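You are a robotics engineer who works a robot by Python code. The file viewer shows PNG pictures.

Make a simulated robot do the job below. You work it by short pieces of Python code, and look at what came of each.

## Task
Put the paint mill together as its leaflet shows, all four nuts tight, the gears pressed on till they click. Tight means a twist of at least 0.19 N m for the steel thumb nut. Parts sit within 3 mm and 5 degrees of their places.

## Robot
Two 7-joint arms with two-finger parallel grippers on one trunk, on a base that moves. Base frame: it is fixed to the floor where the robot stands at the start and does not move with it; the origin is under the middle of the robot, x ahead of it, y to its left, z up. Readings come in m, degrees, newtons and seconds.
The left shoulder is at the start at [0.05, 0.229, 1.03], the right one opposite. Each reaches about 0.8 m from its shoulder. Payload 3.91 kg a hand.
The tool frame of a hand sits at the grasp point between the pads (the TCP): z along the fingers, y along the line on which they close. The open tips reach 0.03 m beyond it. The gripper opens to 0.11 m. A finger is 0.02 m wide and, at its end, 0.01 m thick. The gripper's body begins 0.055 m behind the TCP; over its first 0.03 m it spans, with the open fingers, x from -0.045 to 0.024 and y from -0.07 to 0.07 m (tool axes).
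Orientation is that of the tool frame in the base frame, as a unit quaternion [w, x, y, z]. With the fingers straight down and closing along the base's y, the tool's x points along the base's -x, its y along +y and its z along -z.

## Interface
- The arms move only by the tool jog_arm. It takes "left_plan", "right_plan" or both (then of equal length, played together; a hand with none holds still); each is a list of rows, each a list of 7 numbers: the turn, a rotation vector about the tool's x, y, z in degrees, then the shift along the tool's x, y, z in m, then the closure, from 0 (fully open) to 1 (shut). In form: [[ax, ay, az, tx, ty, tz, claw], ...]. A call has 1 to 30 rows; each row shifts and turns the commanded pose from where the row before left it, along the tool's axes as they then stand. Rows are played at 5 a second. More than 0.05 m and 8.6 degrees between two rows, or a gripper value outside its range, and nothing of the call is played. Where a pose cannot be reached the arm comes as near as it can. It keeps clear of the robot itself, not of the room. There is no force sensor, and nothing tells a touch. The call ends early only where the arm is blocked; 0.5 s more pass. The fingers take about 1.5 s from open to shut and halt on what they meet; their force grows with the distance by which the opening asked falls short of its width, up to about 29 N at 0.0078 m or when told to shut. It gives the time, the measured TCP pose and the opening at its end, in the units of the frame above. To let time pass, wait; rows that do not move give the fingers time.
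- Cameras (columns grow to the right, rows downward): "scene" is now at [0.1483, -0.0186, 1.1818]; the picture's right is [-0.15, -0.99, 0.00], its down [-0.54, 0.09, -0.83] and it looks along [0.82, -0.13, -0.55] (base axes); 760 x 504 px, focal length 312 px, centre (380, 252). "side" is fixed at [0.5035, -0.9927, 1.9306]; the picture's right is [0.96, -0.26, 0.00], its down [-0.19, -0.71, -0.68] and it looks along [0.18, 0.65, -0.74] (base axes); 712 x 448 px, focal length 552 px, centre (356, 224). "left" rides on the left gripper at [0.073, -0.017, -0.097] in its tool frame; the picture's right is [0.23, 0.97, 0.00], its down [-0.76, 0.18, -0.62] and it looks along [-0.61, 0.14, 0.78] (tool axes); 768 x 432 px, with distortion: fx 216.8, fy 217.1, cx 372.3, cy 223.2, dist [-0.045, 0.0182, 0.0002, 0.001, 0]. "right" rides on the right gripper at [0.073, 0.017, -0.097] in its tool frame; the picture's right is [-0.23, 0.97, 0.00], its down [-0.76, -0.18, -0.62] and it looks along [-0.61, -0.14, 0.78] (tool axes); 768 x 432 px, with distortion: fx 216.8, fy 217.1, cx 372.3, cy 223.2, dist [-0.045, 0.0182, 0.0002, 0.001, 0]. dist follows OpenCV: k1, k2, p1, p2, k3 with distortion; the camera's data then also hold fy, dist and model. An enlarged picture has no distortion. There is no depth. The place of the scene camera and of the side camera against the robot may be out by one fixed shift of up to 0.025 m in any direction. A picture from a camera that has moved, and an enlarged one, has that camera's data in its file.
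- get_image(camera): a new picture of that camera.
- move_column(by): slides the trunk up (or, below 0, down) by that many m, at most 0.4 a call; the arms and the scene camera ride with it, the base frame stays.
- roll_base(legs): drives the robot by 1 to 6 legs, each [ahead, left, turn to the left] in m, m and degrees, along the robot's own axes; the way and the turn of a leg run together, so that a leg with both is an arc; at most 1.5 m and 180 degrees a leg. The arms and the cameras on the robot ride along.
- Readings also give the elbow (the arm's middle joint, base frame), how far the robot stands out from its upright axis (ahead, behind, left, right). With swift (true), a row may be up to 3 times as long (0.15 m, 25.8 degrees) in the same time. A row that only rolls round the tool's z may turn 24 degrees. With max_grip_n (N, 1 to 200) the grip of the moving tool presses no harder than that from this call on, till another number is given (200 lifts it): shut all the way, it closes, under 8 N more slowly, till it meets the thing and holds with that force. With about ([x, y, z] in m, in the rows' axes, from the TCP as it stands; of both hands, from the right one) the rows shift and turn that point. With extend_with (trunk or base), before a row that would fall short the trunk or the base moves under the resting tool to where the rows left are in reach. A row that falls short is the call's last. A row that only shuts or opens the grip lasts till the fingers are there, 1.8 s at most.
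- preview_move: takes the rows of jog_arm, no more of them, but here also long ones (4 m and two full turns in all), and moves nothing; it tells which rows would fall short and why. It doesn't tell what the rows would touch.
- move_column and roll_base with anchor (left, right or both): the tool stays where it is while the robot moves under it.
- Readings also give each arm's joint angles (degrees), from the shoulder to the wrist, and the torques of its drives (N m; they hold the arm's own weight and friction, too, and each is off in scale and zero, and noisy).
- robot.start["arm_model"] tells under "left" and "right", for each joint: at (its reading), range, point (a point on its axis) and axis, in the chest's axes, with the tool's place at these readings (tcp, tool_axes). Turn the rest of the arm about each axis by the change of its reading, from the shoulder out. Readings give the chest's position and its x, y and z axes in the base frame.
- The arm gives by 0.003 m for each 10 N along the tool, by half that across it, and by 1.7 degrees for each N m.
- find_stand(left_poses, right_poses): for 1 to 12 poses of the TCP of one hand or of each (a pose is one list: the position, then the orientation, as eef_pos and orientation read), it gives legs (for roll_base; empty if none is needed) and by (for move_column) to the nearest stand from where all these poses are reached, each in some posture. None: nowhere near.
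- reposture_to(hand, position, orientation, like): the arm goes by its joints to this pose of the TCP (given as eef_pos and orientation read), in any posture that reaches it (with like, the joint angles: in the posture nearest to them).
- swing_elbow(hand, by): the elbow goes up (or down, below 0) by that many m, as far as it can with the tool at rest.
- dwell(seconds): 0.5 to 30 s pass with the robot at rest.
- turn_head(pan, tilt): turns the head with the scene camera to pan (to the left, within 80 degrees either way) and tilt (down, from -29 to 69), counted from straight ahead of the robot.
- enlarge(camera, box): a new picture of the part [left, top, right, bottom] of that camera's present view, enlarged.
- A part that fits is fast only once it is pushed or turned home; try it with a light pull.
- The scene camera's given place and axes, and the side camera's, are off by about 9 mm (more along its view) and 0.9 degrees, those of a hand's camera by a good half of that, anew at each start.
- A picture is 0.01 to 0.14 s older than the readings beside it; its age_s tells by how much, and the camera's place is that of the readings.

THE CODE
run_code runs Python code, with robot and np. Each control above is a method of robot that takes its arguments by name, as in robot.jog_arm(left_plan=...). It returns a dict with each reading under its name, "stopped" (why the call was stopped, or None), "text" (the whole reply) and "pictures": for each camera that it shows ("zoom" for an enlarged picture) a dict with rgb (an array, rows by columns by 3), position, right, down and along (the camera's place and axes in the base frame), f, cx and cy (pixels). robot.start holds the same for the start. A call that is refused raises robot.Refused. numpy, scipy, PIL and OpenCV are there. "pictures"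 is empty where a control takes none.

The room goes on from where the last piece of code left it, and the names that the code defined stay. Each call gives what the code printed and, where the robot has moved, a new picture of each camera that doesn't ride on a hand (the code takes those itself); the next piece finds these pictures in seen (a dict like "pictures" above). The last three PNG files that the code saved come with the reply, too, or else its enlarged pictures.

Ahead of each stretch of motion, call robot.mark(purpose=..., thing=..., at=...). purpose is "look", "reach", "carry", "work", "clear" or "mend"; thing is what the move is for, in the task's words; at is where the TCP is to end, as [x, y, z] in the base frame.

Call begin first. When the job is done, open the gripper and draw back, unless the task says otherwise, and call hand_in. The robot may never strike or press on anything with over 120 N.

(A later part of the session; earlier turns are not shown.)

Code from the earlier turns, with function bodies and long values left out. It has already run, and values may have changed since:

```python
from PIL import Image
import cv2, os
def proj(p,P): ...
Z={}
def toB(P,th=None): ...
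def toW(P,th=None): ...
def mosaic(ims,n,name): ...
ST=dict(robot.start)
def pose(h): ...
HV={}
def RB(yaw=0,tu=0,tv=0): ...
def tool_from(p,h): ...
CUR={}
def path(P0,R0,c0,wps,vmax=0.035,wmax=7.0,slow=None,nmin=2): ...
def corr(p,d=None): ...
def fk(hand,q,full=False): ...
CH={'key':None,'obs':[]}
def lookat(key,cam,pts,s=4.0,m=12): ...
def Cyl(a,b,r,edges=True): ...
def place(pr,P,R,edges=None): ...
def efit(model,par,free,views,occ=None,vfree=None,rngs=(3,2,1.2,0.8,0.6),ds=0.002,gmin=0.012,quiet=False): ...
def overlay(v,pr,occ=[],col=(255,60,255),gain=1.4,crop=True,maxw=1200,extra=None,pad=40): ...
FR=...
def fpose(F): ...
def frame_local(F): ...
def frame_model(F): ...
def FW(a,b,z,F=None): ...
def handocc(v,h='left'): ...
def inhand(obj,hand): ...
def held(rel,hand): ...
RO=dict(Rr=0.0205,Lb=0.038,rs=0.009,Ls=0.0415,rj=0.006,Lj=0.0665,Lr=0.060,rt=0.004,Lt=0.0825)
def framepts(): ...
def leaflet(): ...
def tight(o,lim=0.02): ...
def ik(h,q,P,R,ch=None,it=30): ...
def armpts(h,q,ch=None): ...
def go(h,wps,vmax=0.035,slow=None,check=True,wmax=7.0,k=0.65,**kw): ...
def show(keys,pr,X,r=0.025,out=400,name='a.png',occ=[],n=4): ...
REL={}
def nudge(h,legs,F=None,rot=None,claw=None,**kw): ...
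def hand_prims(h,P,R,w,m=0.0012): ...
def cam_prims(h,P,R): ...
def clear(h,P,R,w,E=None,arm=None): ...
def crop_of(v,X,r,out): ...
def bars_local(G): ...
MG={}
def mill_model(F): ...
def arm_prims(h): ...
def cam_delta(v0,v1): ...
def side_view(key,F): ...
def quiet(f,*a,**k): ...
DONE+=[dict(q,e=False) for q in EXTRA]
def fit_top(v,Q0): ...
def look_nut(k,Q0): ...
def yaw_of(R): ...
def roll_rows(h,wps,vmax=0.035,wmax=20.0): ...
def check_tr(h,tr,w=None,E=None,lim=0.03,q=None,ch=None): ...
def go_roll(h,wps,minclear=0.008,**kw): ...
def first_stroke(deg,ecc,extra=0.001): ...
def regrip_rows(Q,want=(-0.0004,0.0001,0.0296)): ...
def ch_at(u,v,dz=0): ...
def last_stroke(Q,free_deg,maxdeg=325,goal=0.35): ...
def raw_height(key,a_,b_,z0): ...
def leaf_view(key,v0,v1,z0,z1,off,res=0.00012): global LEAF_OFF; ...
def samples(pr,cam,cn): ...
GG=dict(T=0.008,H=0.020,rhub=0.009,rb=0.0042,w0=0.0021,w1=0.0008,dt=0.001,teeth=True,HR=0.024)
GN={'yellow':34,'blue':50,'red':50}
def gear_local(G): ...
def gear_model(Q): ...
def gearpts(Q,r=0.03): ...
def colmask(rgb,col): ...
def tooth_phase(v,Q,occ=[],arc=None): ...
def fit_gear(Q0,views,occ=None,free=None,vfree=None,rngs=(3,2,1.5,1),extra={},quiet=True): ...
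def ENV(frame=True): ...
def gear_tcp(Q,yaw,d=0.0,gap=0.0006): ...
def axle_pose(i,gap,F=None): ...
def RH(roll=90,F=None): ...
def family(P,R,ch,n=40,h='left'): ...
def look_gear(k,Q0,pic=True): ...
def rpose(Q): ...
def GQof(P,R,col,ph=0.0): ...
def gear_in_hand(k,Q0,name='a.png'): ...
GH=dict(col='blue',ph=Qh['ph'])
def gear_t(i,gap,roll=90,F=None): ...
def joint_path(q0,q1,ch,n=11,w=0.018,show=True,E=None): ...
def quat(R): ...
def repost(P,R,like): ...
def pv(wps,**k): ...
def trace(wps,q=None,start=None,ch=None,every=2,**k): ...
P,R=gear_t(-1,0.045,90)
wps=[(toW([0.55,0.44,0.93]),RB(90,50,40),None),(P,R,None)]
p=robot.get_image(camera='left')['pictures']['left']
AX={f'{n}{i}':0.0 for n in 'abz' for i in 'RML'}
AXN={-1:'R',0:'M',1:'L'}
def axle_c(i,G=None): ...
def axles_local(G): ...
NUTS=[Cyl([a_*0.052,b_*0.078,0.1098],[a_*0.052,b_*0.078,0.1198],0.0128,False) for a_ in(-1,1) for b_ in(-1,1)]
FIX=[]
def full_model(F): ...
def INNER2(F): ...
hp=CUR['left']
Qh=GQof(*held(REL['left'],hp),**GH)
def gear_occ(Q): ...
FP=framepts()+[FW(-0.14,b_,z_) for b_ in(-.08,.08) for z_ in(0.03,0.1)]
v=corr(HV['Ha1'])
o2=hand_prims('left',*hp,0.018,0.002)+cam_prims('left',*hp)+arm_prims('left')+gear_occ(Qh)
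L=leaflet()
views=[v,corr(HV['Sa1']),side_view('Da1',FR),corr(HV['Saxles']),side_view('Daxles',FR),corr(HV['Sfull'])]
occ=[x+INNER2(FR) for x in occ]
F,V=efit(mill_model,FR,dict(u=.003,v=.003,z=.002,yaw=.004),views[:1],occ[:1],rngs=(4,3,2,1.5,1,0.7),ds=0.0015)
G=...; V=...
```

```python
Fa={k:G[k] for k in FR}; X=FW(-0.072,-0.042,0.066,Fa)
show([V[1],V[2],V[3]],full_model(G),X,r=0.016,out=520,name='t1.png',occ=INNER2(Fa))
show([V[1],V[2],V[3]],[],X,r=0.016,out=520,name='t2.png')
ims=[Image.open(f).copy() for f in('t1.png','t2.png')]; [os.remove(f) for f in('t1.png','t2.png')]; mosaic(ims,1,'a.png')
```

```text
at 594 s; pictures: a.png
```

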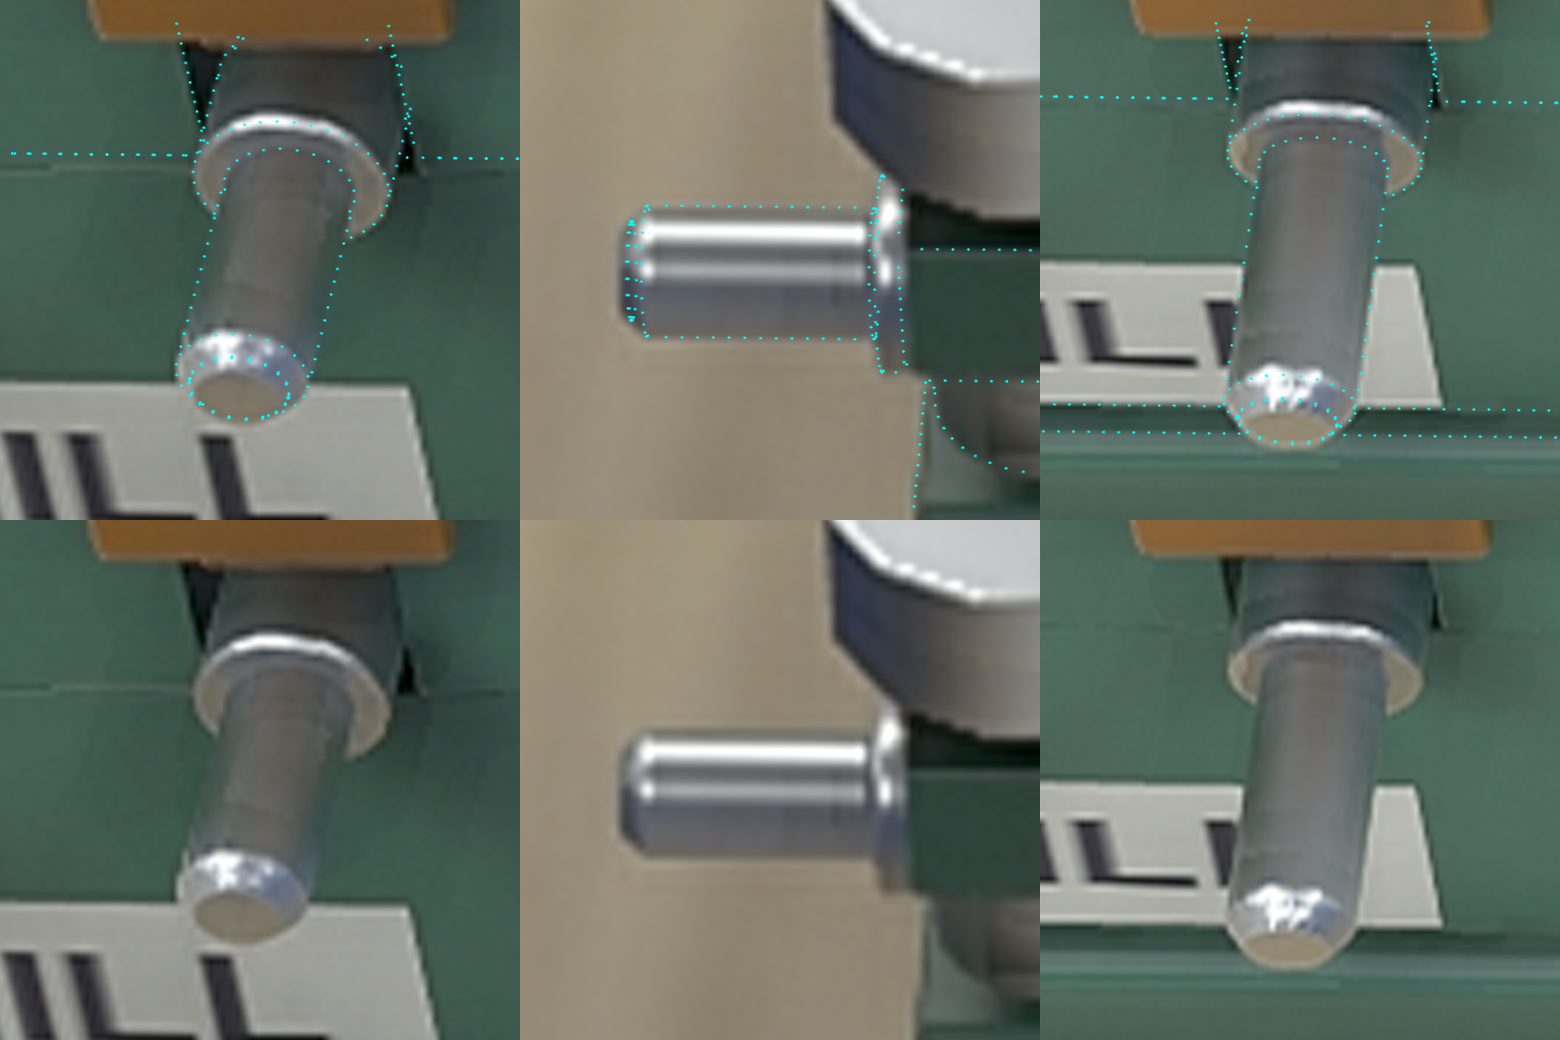

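```python
def axles_local(G):
    out=[]
    for i in(-1,0,1):
        c=axle_c(i,G); out+=[Cyl(c+[-0.0144,0,0],c,0.004),Cyl(c+[0.0005,0,0],c+[0.008,0,0],0.006),Cyl(c+[-0.0157,0,0],c+[-0.0156,0,0],0.0027)]
    return out
for k_ in(FR,F,G): k_['zb']=0.0600
G,V=efit(full_model,G,{**dict(u=.001,v=.001,z=.001,yaw=.002,zb=.0005),**{k:0.0007 for k in AX}},V,occ,{i:(0.0005,0.0007) for i in range(1,6)},rngs=(1,0.7,0.5,0.5),ds=0.001)
AX.update({k:G[k] for k in AX}); FR['zb']=G['zb']; F={k:G[k] for k in FR}
SD=dict(d=cam_delta(corr(HV['Da1']),V[2]),F=dict(F))
def axle_pose(i,gap,F=None):
    P,R=fpose(F or FR); return P+R@(axle_c(i)-[gap,0,0]),R@np.array([[0,0,-1],[1,0,0],[0,-1,0.]])
def see_gear(k,i,F0,Q0=None,pic=True,new=True,held_=True,sig=0.002):
    h='left'; hp=CUR[h]; w=max(ST['left_gripper_width'],0.018); Q0=Q0 or GQof(*held(REL[h],hp),**GH); pts=framepts()+gearpts(Q0,0.032)
    if new: lookat('H'+k,h,pts,4.5); lookat('S'+k,'scene',pts,6,m=4); lookat('D'+k,'side',pts,6,m=2)
    v=corr(HV['H'+k]); go_=gear_occ(Q0); o2=hand_prims(h,*hp,w,0.002)+cam_prims(h,*hp)+arm_prims(h); L=leaflet()
    F,_=efit(full_model,F0,dict(u=.003,v=.003,z=.002,yaw=.004),[v],[handocc(v)+go_+INNER2(F0)],rngs=(3,2,1.5,1,0.7,0.5),ds=0.0015,quiet=True); I=INNER2(F)
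    s=efit(full_model,F,{},[corr(HV['S'+k])],[o2+go_+I],{0:(0.002,0.004)},rngs=(5,4,3,2.5,2,1.5,1,0.7),ds=0.0015,quiet=True)[1][0]
    s0=side_view('D'+k,F); sd_=efit(full_model,F,{},[s0],[o2+go_+L+I],{0:(0.0002,0.002)},rngs=(2,1.5,1,0.7,0.5),ds=0.0012,quiet=True)[1][0]
    X=axle_pose(i,0,F)[0]; mv=(proj(sd_,X)-proj(s0,X))[0]*np.linalg.norm(X-sd_['position'])/sd_['f']*1000
    fo=frame_model(F)+place(bars_local(MG),*fpose(F),False)+I; hh=hand_prims(h,*hp,w,0.0006)+cam_prims(h,*hp)
    VV=[v,s,sd_]; oc=[hand_prims(h,*tool_from(v['raw'],h),w,0.0006)+fo,hh+fo,hh+fo+L]
    fr=dict(u=sig,v=sig,z=sig,ex=.01,ey=.01); 
    if Q0['col']=='red': fr['ez']=0.02
    Q,_=efit(gear_model,dict(Q0,teeth=False),fr,VV,oc,rngs=(2,1.5,1),ds=0.0007,quiet=True); Q['ph']=tooth_phase(v,Q,oc[0])[0]
    Q,_=efit(gear_model,dict(Q,teeth=True),{**fr,'ph':.02},VV,oc,rngs=(0.7,0.5,0.4,0.3),ds=0.0007,quiet=True)
    Pq,Rq=rpose(Q); Rf=fpose(F)[1]; d=Rf.T@(Pq-X); ax=-Rf.T@Rq[:,2]; r=inhand((Pq,Rq),hp)
    print(f"frame u {F['u']*1e3:.2f} v {F['v']*1e3:.2f} z {F['z']*1e3:.2f} yaw {np.degrees(F['yaw']):.2f} side moved {mv.round(2)} | gear from shoulder",(d*1000).round(2),'axis b,z deg',np.degrees(ax[1:]).round(2),'in hand',(r[0]*1000).round(2),np.degrees(r[1][:2,2]).round(2),'hand axis',np.degrees((Rf.T@hp[1][:,2])[1:]).round(2))
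    if pic:
        ims=[]; C=Pq+0.004*Rq[:,2]
        for vv,o_ in zip(VV,oc):
            show([vv],gear_model(Q)+place(axles_local({}),*fpose(F)),C,r=0.036,out=520,name='t.png',occ=o_); ims.append(Image.open('t.png').copy())
        ims+=[Image.fromarray(crop_of(vv,C,0.036,520)['rgb']) for vv in VV]; os.remove('t.png'); mosaic(ims,3,'a.png')
    Z['VV']=VV; Z['oc']=oc; return F,Q,d
F,Q,d=see_gear('a1',-1,F)
```

```text
u 709.59±0.15  v 504.05±0.03  z 800.05±0.04  yaw -8.39±0.28  zb 59.78±0.29  aR 0.13±0.07  aM -0.35±0.09  aL 0.20±0.09  bR -0.53±0.07  bM 0.40±0.08  bL -0.44±0.09  zR -1.32±0.15  zM -1.11±0.17  zL -1.28±0.16 | n [1325, 3429, 1408, 3477, 1404, 3138] med mm 0.168
  view 1 [0.   0.01 0.  ] [ 0.04 -0.04  0.08]
  view 2 [ 0.   -0.   -0.01] [-0.07 -0.35  0.2 ]
  view 3 [ 0. -0.  0.] [-0.03 -0.08 -0.01]
  view 4 [ 0. -0. -0.] [-0.06 -0.34  0.16]
  view 5 [0.01 0.01 0.01] [ 0.06 -0.08  0.05]
frame u 709.56 v 504.05 z 800.07 yaw -0.48 side moved [ 0.06 -0.03] | gear from shoulder [-47.05  -0.98  -0.09] axis b,z deg [-0.26  0.14] in hand [ 0.17 -0.05 38.94] [0.12 0.05] hand axis [-0.38  0.09]
at 594 s; pictures: a.png
```

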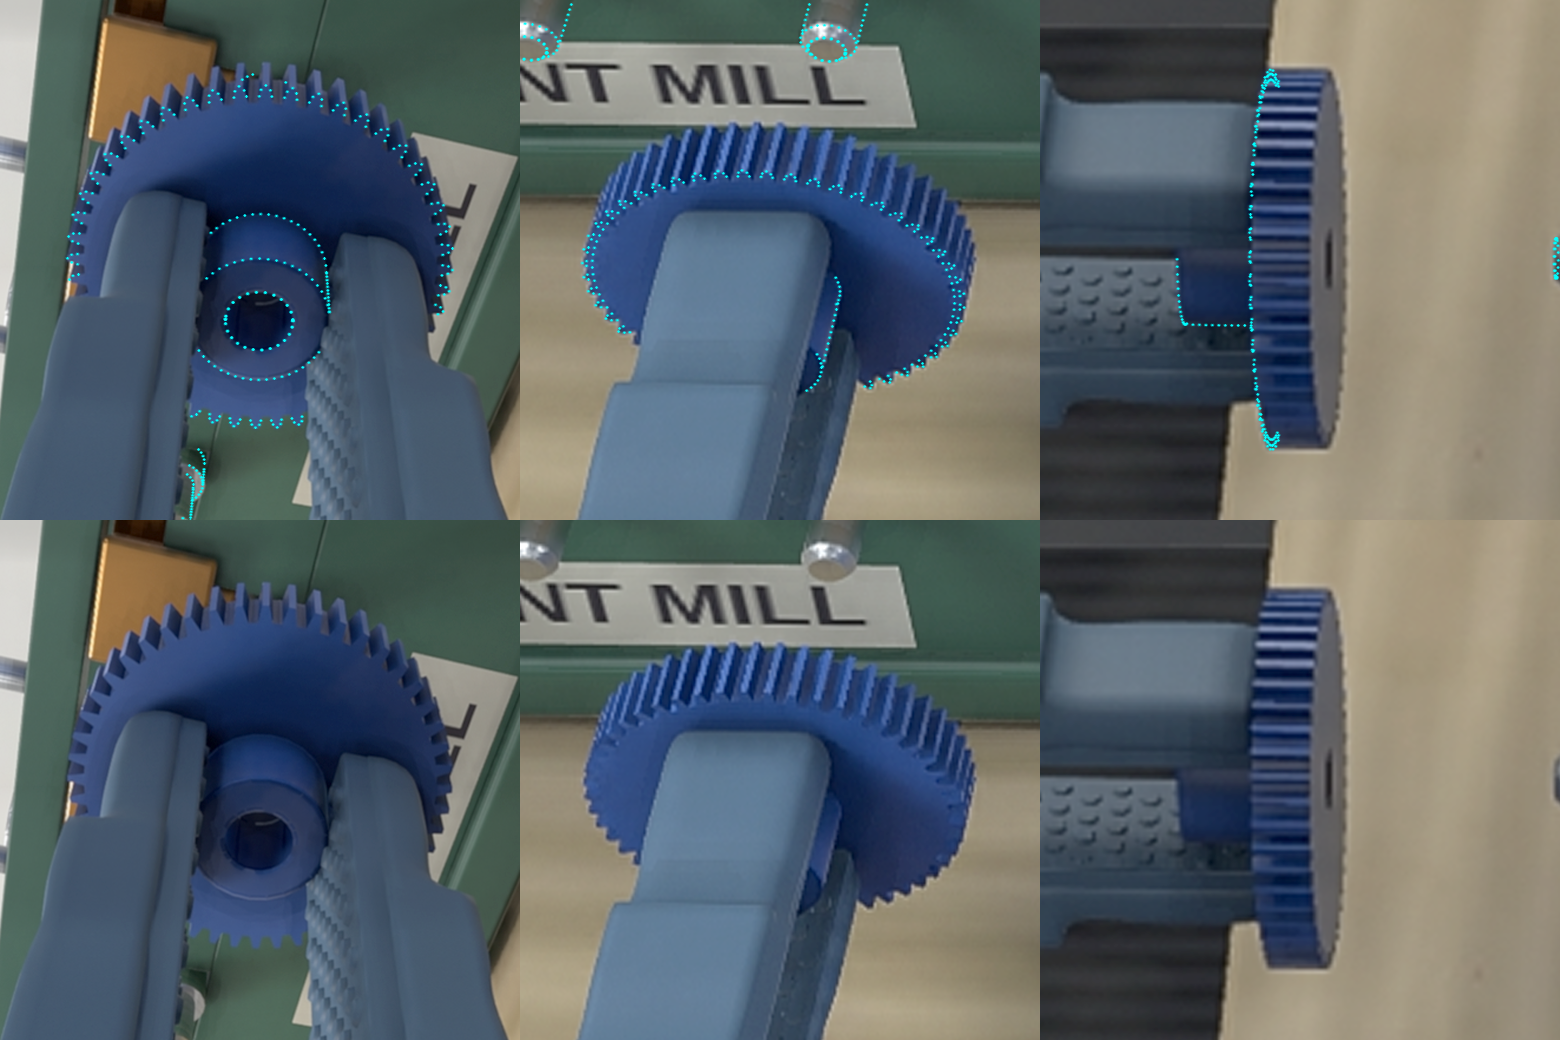

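```python
REL['left']=(np.array([0.0001,0.0,0.0389]),REL['left'][1]); GH['ph']=Q['ph']
nudge('left',[((0.020,0.0008,0.0001),3),((0.0082,0,0),3)],F=F,rot=(0,0,0.25))
F,Q,d=see_gear('a2',-1,F)
```

```text
left B [0.5857 0.4621 0.8652] yaw 90.27 tu 0.88 tv 90.03 w 0.0167 q [49.2, 26.8, -115.9, 76.6, -49.1, -79.4, -133.1] elb [0.329 0.656 1.088] t 595.0
   tq [10.02, -0.41, 3.97, 1.83, -0.89, -0.64, 0.03]
   asked [28.2  0.8  0.1] joints say [28.57 -0.32  0.1 ]
frame u 709.52 v 503.99 z 800.10 yaw -0.51 side moved [ 0.1  -0.03] | gear from shoulder [-18.56  -0.94  -0.38] axis b,z deg [-0.24 -0.17] in hand [ 0.22 -0.01 38.8 ] [ 0.13 -0.2 ] hand axis [-0.37  0.03]
at 595 s; pictures: scene, side, a.png
```

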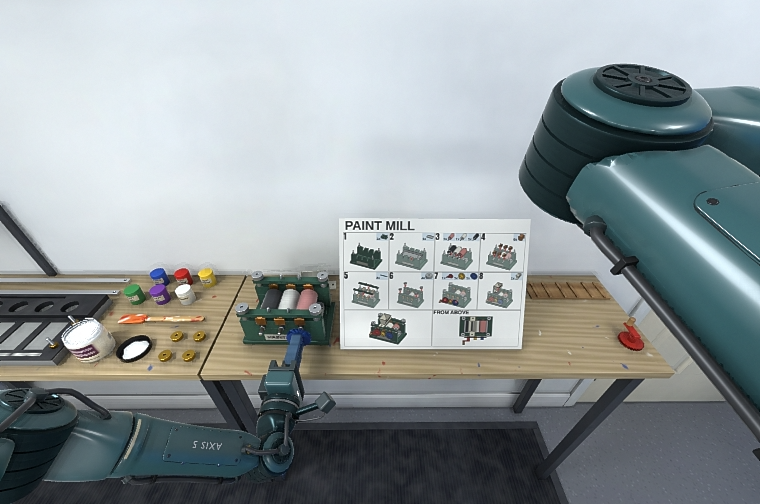

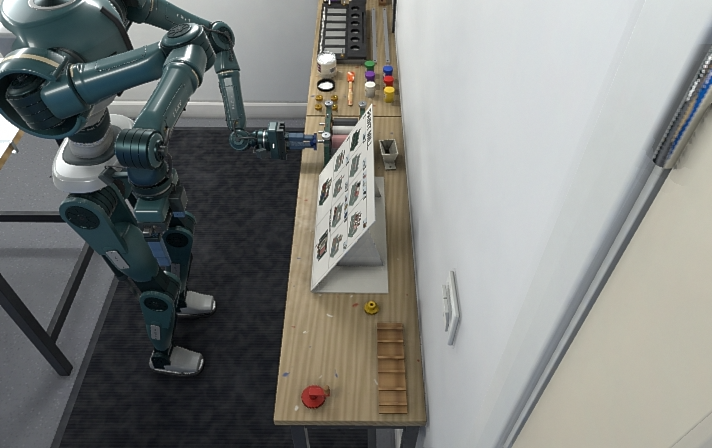

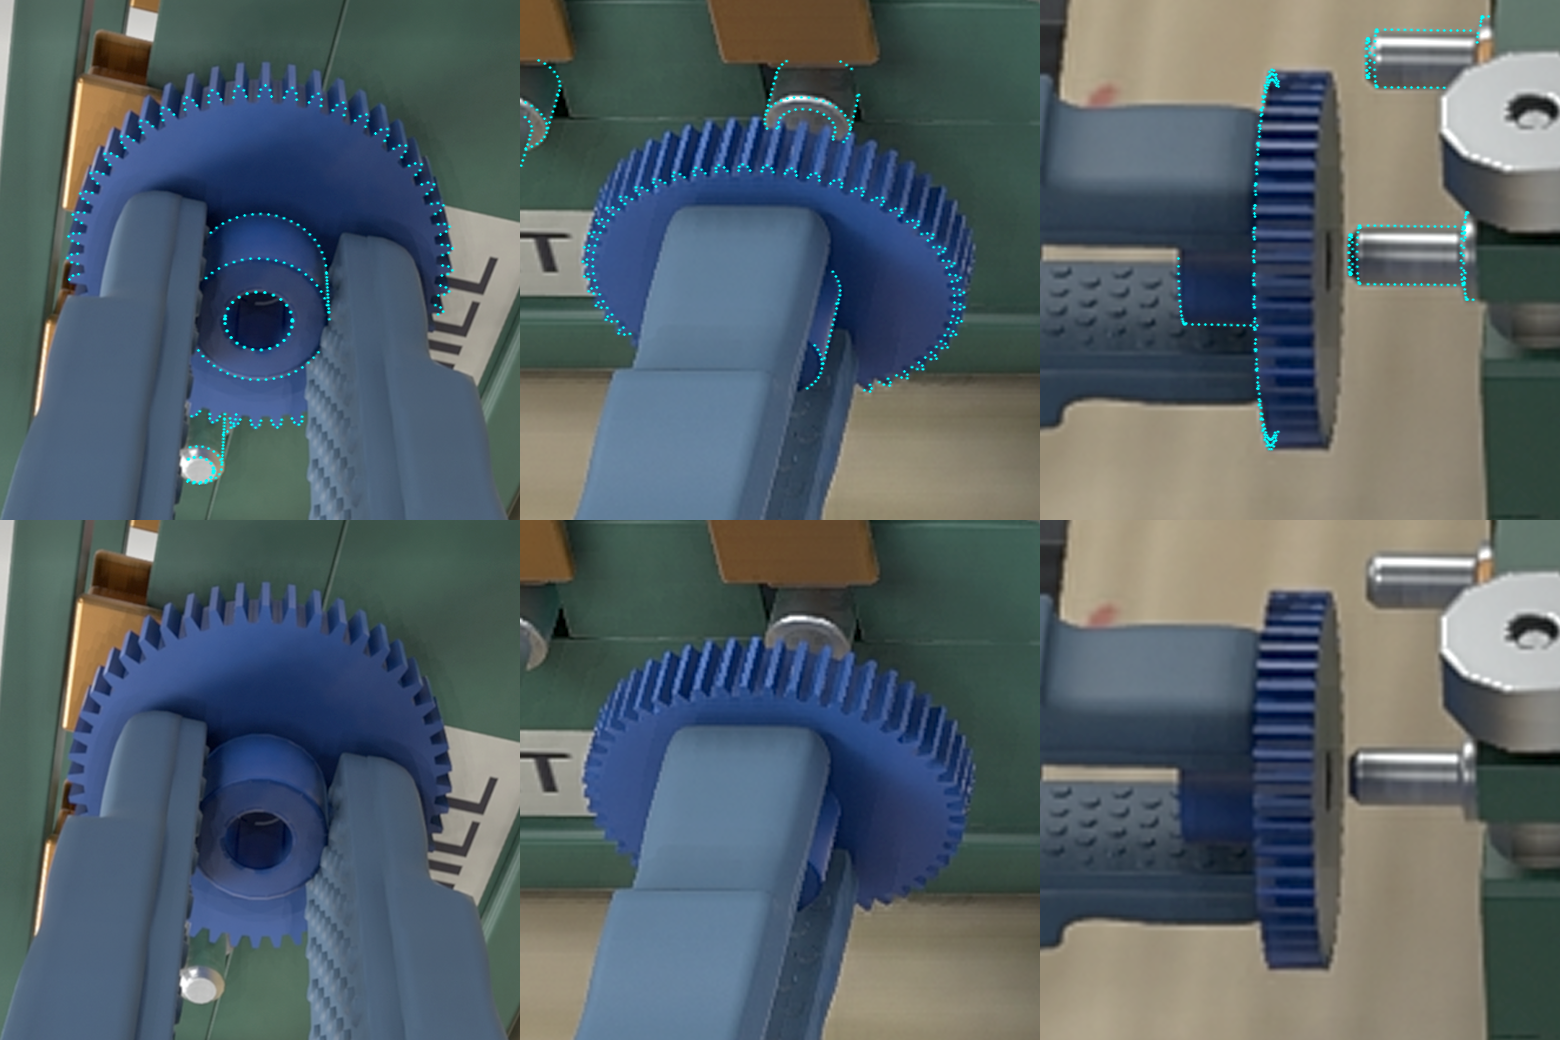

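```python
nudge('left',[((0.0012,0.0008,0.0003),2),((0.0100,0,0),5)],F=F)
F,Q,d=see_gear('a3',-1,F)
```

```text
left B [0.5964 0.4632 0.8654] yaw 90.25 tu 0.86 tv 89.97 w 0.0167 q [49.6, 26.2, -115.4, 74.6, -48.8, -77.7, -132.4] elb [0.332 0.653 1.088] t 596.7
   tq [10.73, -0.57, 3.45, 1.29, -0.92, -0.62, 0.09]
   asked [11.2  0.8  0.3] joints say [11.02  1.08 -0.17]
frame u 708.72 v 504.10 z 799.89 yaw -0.49 side moved [ 0.11 -0.07] | gear from shoulder [-7.15  0.14 -0.01] axis b,z deg [-0.31 -0.16] in hand [ 0.25 -0.02 38.78] [ 0.06 -0.12] hand axis [-0.36 -0.03]
at 597 s; pictures: scene, side, a.png
```

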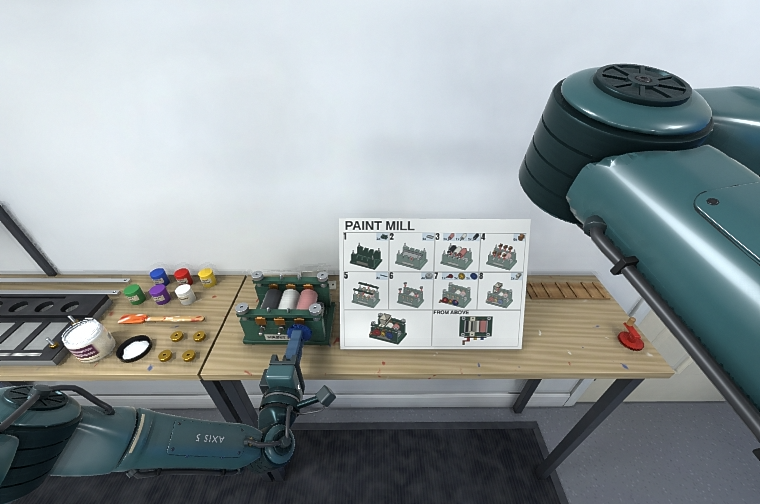

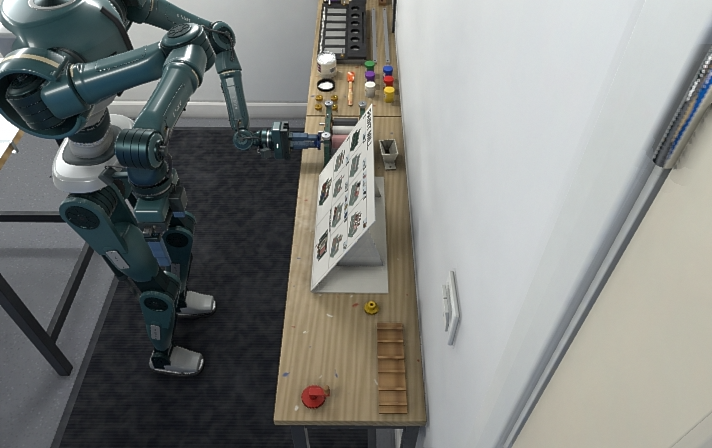

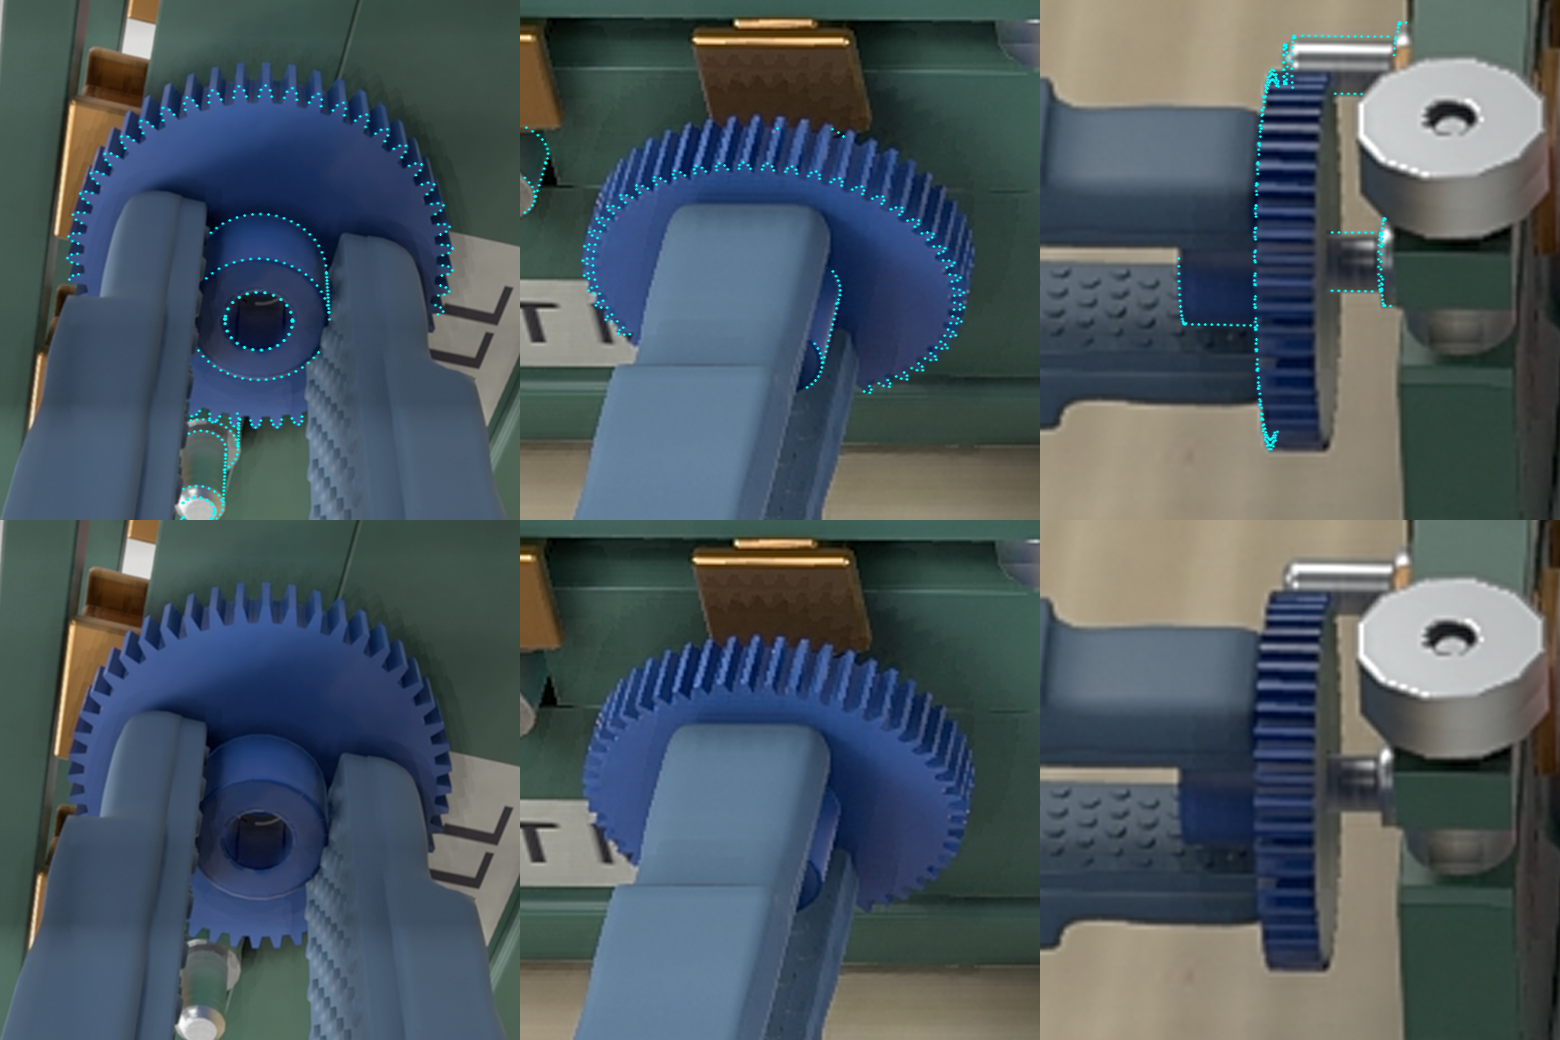

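```python
def force_est(t0,h='left'):
    t,R,pts,axs=fk(h,ST[h+'_joint angles'],True); tip=t+0.035*R[:,2]; J=np.cross(axs,tip-pts); sg=np.array([0.55,0.55,0.4,0.45,0.1,0.08,0.05])
    f=np.linalg.lstsq(J/sg[:,None],(np.array(ST[h+'_joint torques'])-t0)/sg,rcond=None)[0]; return fpose(FR)[1].T@CH['R']@f
TQ0=np.array([10.4,-0.5,3.7,1.5,-0.92,-0.63,0.06])
robot.mark(purpose='work',thing='blue gear',at=[float(x) for x in gear_t(-1,0.0,F=F)[0]])
cmd=d[0]
def press(step,i,F,k='ap',pic=False,n=None):
    global cmd
    quiet(nudge,'left',[((step,0,0),n or max(2,int(abs(step)/0.0015)))],F=F); cmd+=step; f=force_est(TQ0)
    print(f'aim {cmd*1000:.1f} force',f.round(1),'tq',ST['left_joint torques'])
    return see_gear(k,i,F,pic=pic)
F,Q,d=press(0.006,-1,F)
F,Q,d=press(0.003,-1,F,pic=True)
```

```text
aim -1.1 force [ 0.6 -0.2  0.5] tq [10.7, -0.09, 4.02, 1.38, -1.08, -0.66, 0.12]
frame u 709.18 v 504.27 z 800.01 yaw -0.52 side moved [ 0.11 -0.06] | gear from shoulder [-1.03 -0.38  0.19] axis b,z deg [-0.26 -0.21] in hand [ 0.21 -0.03 38.84] [ 0.12 -0.12] hand axis [-0.37 -0.09]
aim 1.9 force [ 4.2 -1.3 -1.1] tq [11.53, -0.78, 4.11, 0.83, -1.02, -0.25, 0.12]
frame u 709.48 v 504.14 z 800.17 yaw -0.47 side moved [ 0.11 -0.07] | gear from shoulder [ 0.19 -0.03 -0.17] axis b,z deg [-0.11 -0.15] in hand [ 0.14 -0.01 38.92] [ 0.24 -0.22] hand axis [-0.34  0.07]
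at 598 s; pictures: scene, side, a.png
```

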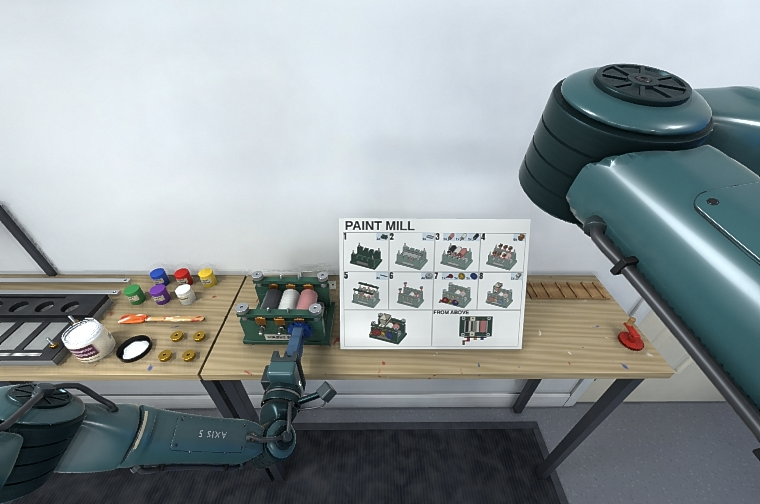

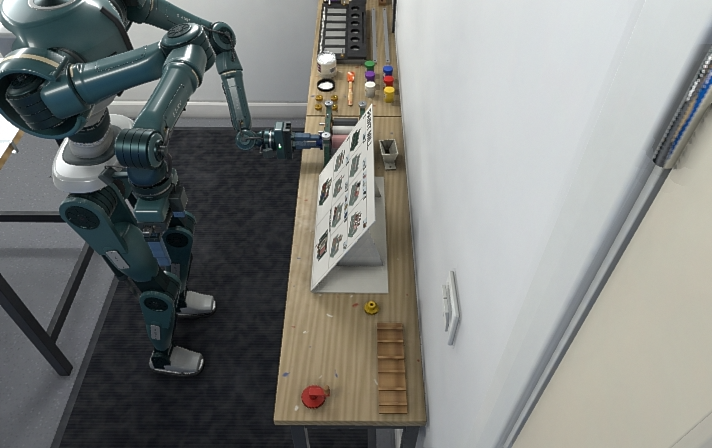

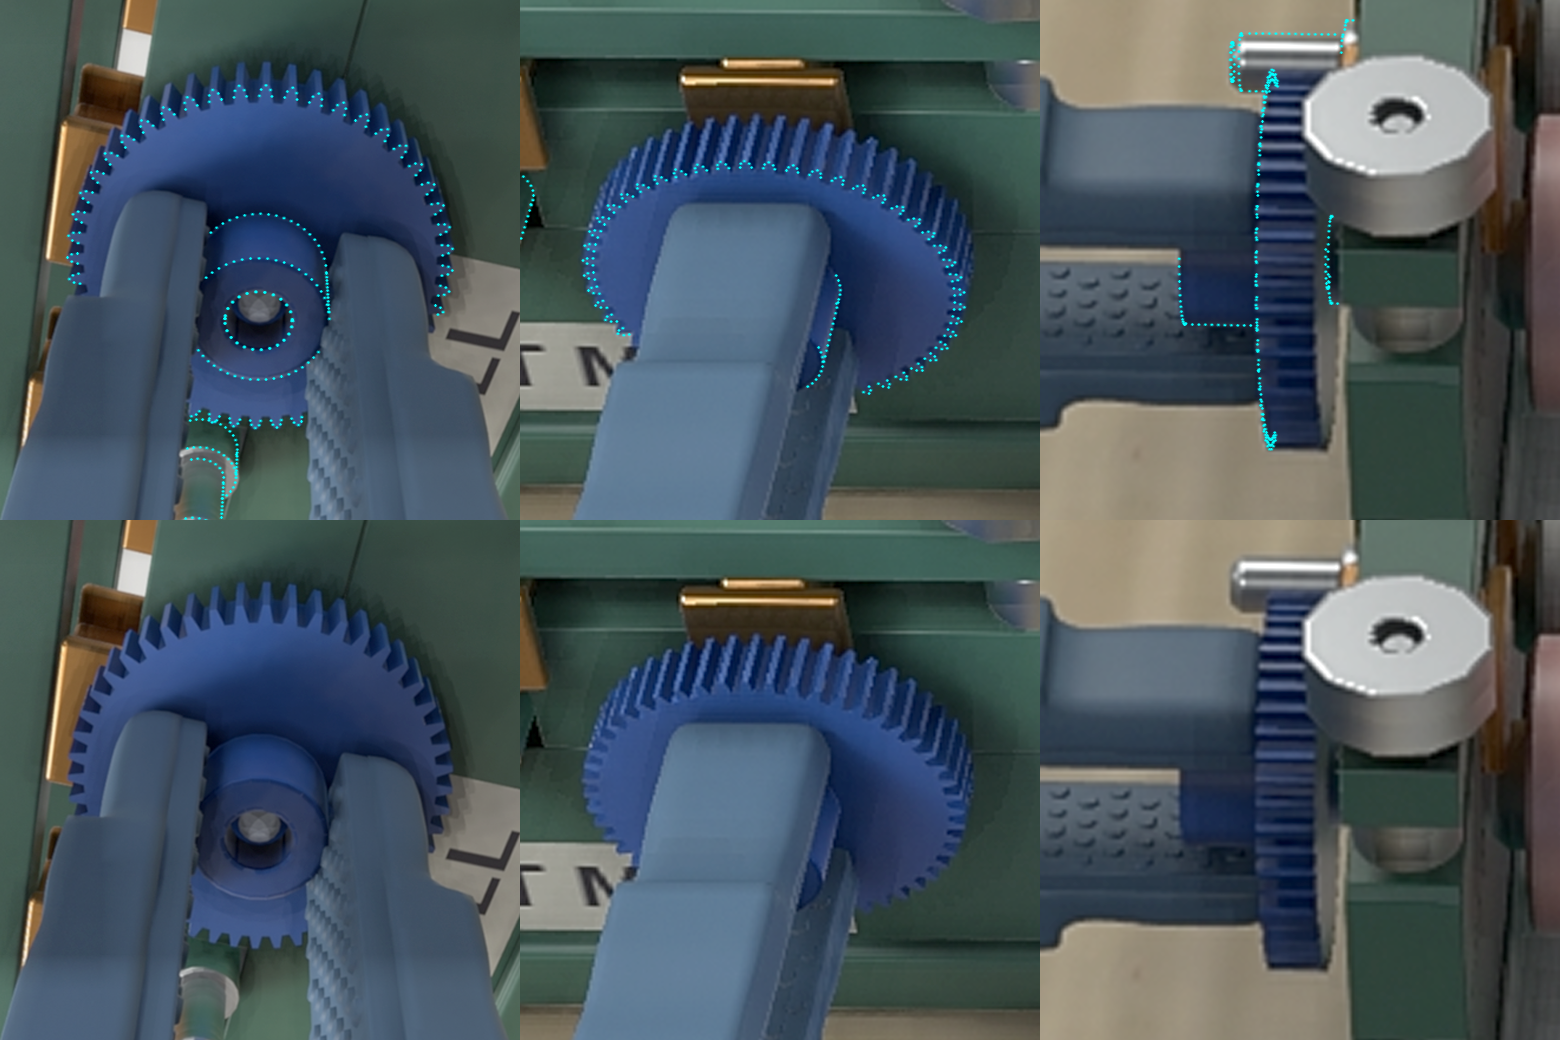

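```python
for j in range(2):
    F,Q,d=press(0.002,-1,F,pic=True)
```

```text
aim 3.9 force [ 7.4 -1.3  0.2] tq [13.52, -0.53, 5.35, 0.52, -1.19, -0.46, 0.09]
frame u 709.50 v 503.76 z 799.85 yaw -0.50 side moved [ 0.11 -0.07] | gear from shoulder [ 0.18 -0.04 -0.13] axis b,z deg [-0.11 -0.21] in hand [ 0.16 -0.02 38.89] [ 0.25 -0.17] hand axis [-0.36 -0.03]
aim 5.9 force [ 9.1 -1.6 -0.1] tq [14.29, -0.81, 5.4, 0.22, -1.19, -0.37, 0.09]
frame u 709.67 v 504.17 z 799.93 yaw -0.46 side moved [ 0.12 -0.07] | gear from shoulder [ 0.19 -0.03 -0.15] axis b,z deg [-0.1 -0.2] in hand [ 0.14 -0.01 38.93] [ 0.27 -0.19] hand axis [-0.38 -0.  ]
at 600 s; pictures: scene, side, a.png
```

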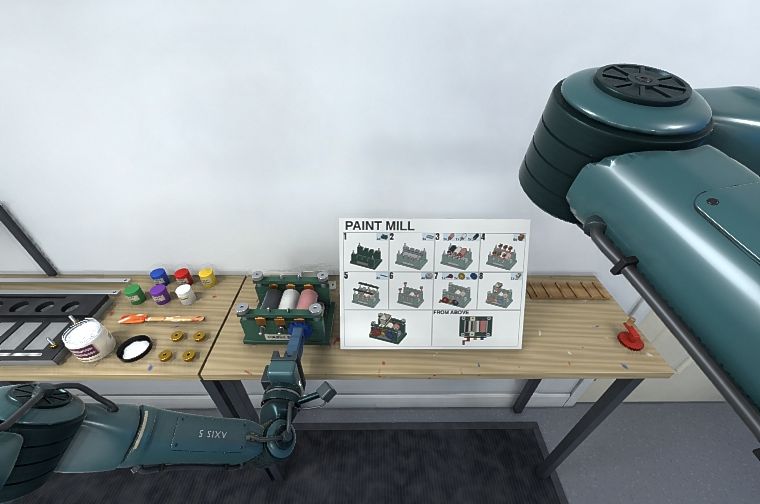

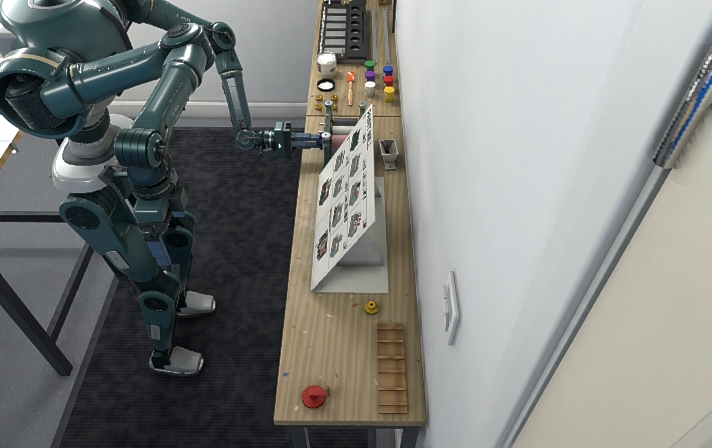

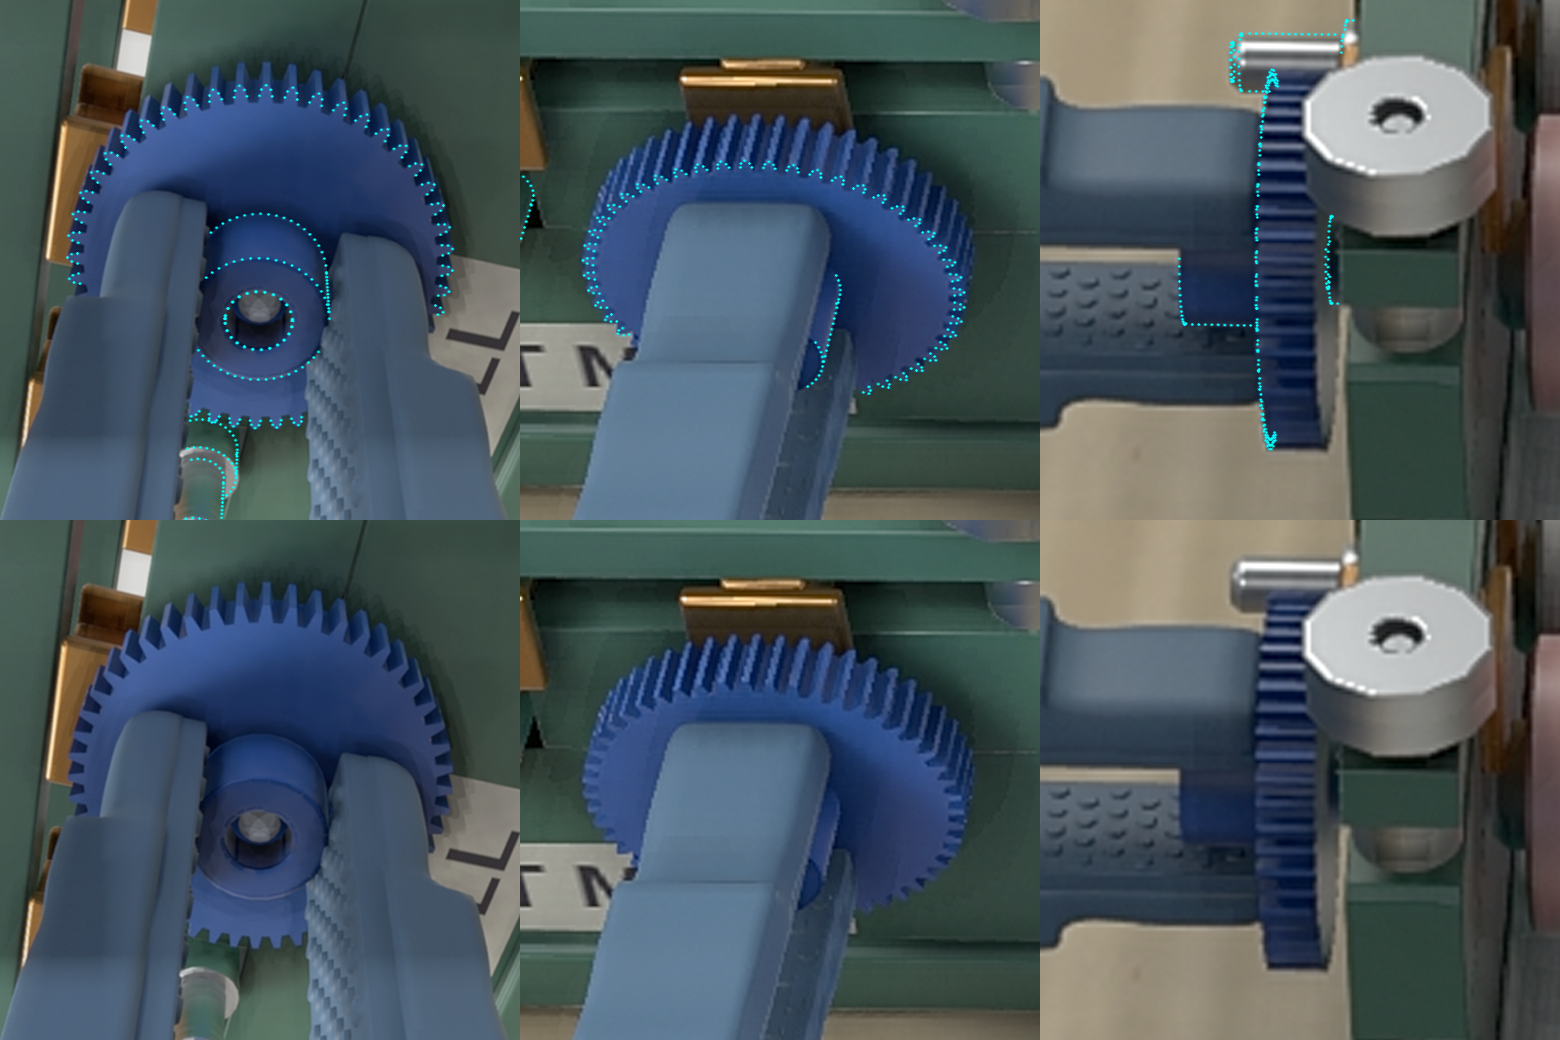

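```python
for j in range(2):
    F,Q,d=press(0.0025,-1,F,pic=True)
    print(toB(CUR['left'][0]),toB(np.array(pose('left')[0])))
```

```text
aim 8.4 force [14.8 -1.6 -2.3] tq [15.52, -0.25, 5.89, -1.11, -0.92, 0.0, 0.06]
frame u 709.70 v 504.01 z 799.59 yaw -0.43 side moved [ 0.12 -0.08] | gear from shoulder [ 0.17 -0.05 -0.12] axis b,z deg [-0.09 -0.16] in hand [ 0.16 -0.03 38.86] [ 0.3  -0.15] hand axis [-0.39 -0.01]
[0.6046 0.4627 0.8649] [0.6053 0.4632 0.866 ]
aim 10.9 force [18.5 -1.3 -4.5] tq [16.22, -0.81, 6.01, -1.75, -0.42, 0.29, -0.01]
frame u 709.93 v 503.94 z 799.59 yaw -0.46 side moved [ 0.13 -0.07] | gear from shoulder [ 0.14 -0.05 -0.07] axis b,z deg [-0.07 -0.16] in hand [ 0.16 -0.04 38.54] [ 0.36 -0.19] hand axis [-0.43  0.04]
[0.6051 0.4626 0.8649] [0.6055 0.4632 0.8659]
at 601 s; pictures: scene, side, a.png
```

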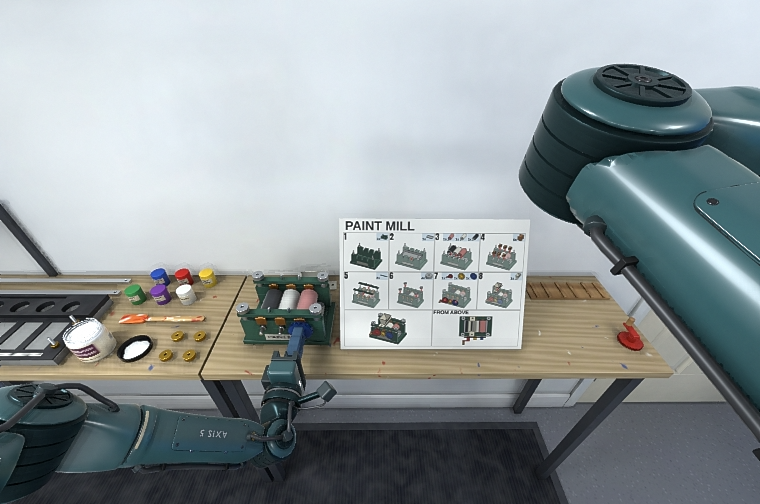

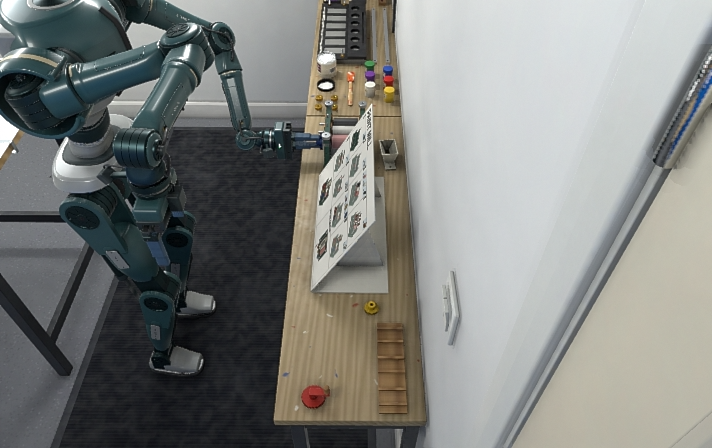

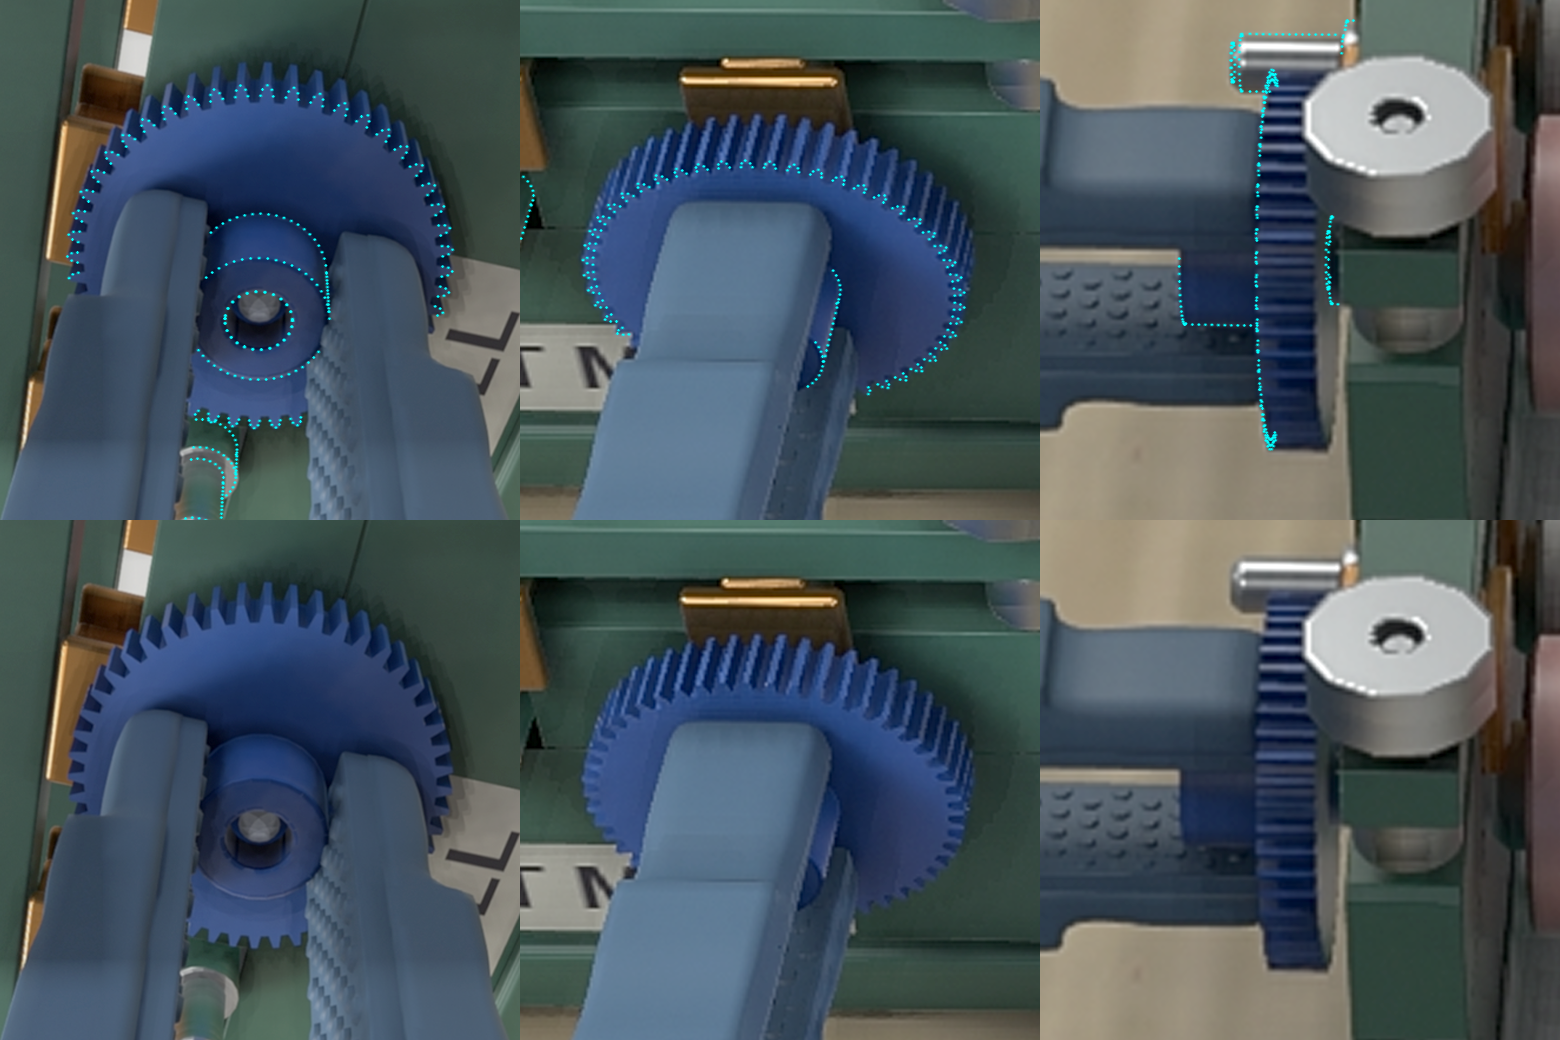

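```python
REL['left']=(np.array([0.0001,0.0,0.0385]),REL['left'][1])
F,Q,d=press(-0.0109-0.0026,-1,F,pic=True,n=6)
print(toB(CUR['left'][0]))
```

```text
aim -2.6 force [-4.8  0.6  1.1] tq [9.66, 0.31, 2.7, 2.9, -0.99, -0.89, 0.0]
frame u 708.70 v 504.52 z 800.70 yaw -0.41 side moved [ 0.12 -0.09] | gear from shoulder [-0.98  0.05 -0.17] axis b,z deg [-0.08 -0.1 ] in hand [ 0.11  0.   38.62] [ 0.32 -0.2 ] hand axis [-0.41  0.1 ]
[0.6027 0.4632 0.8659]
at 603 s; pictures: scene, side, a.png
```

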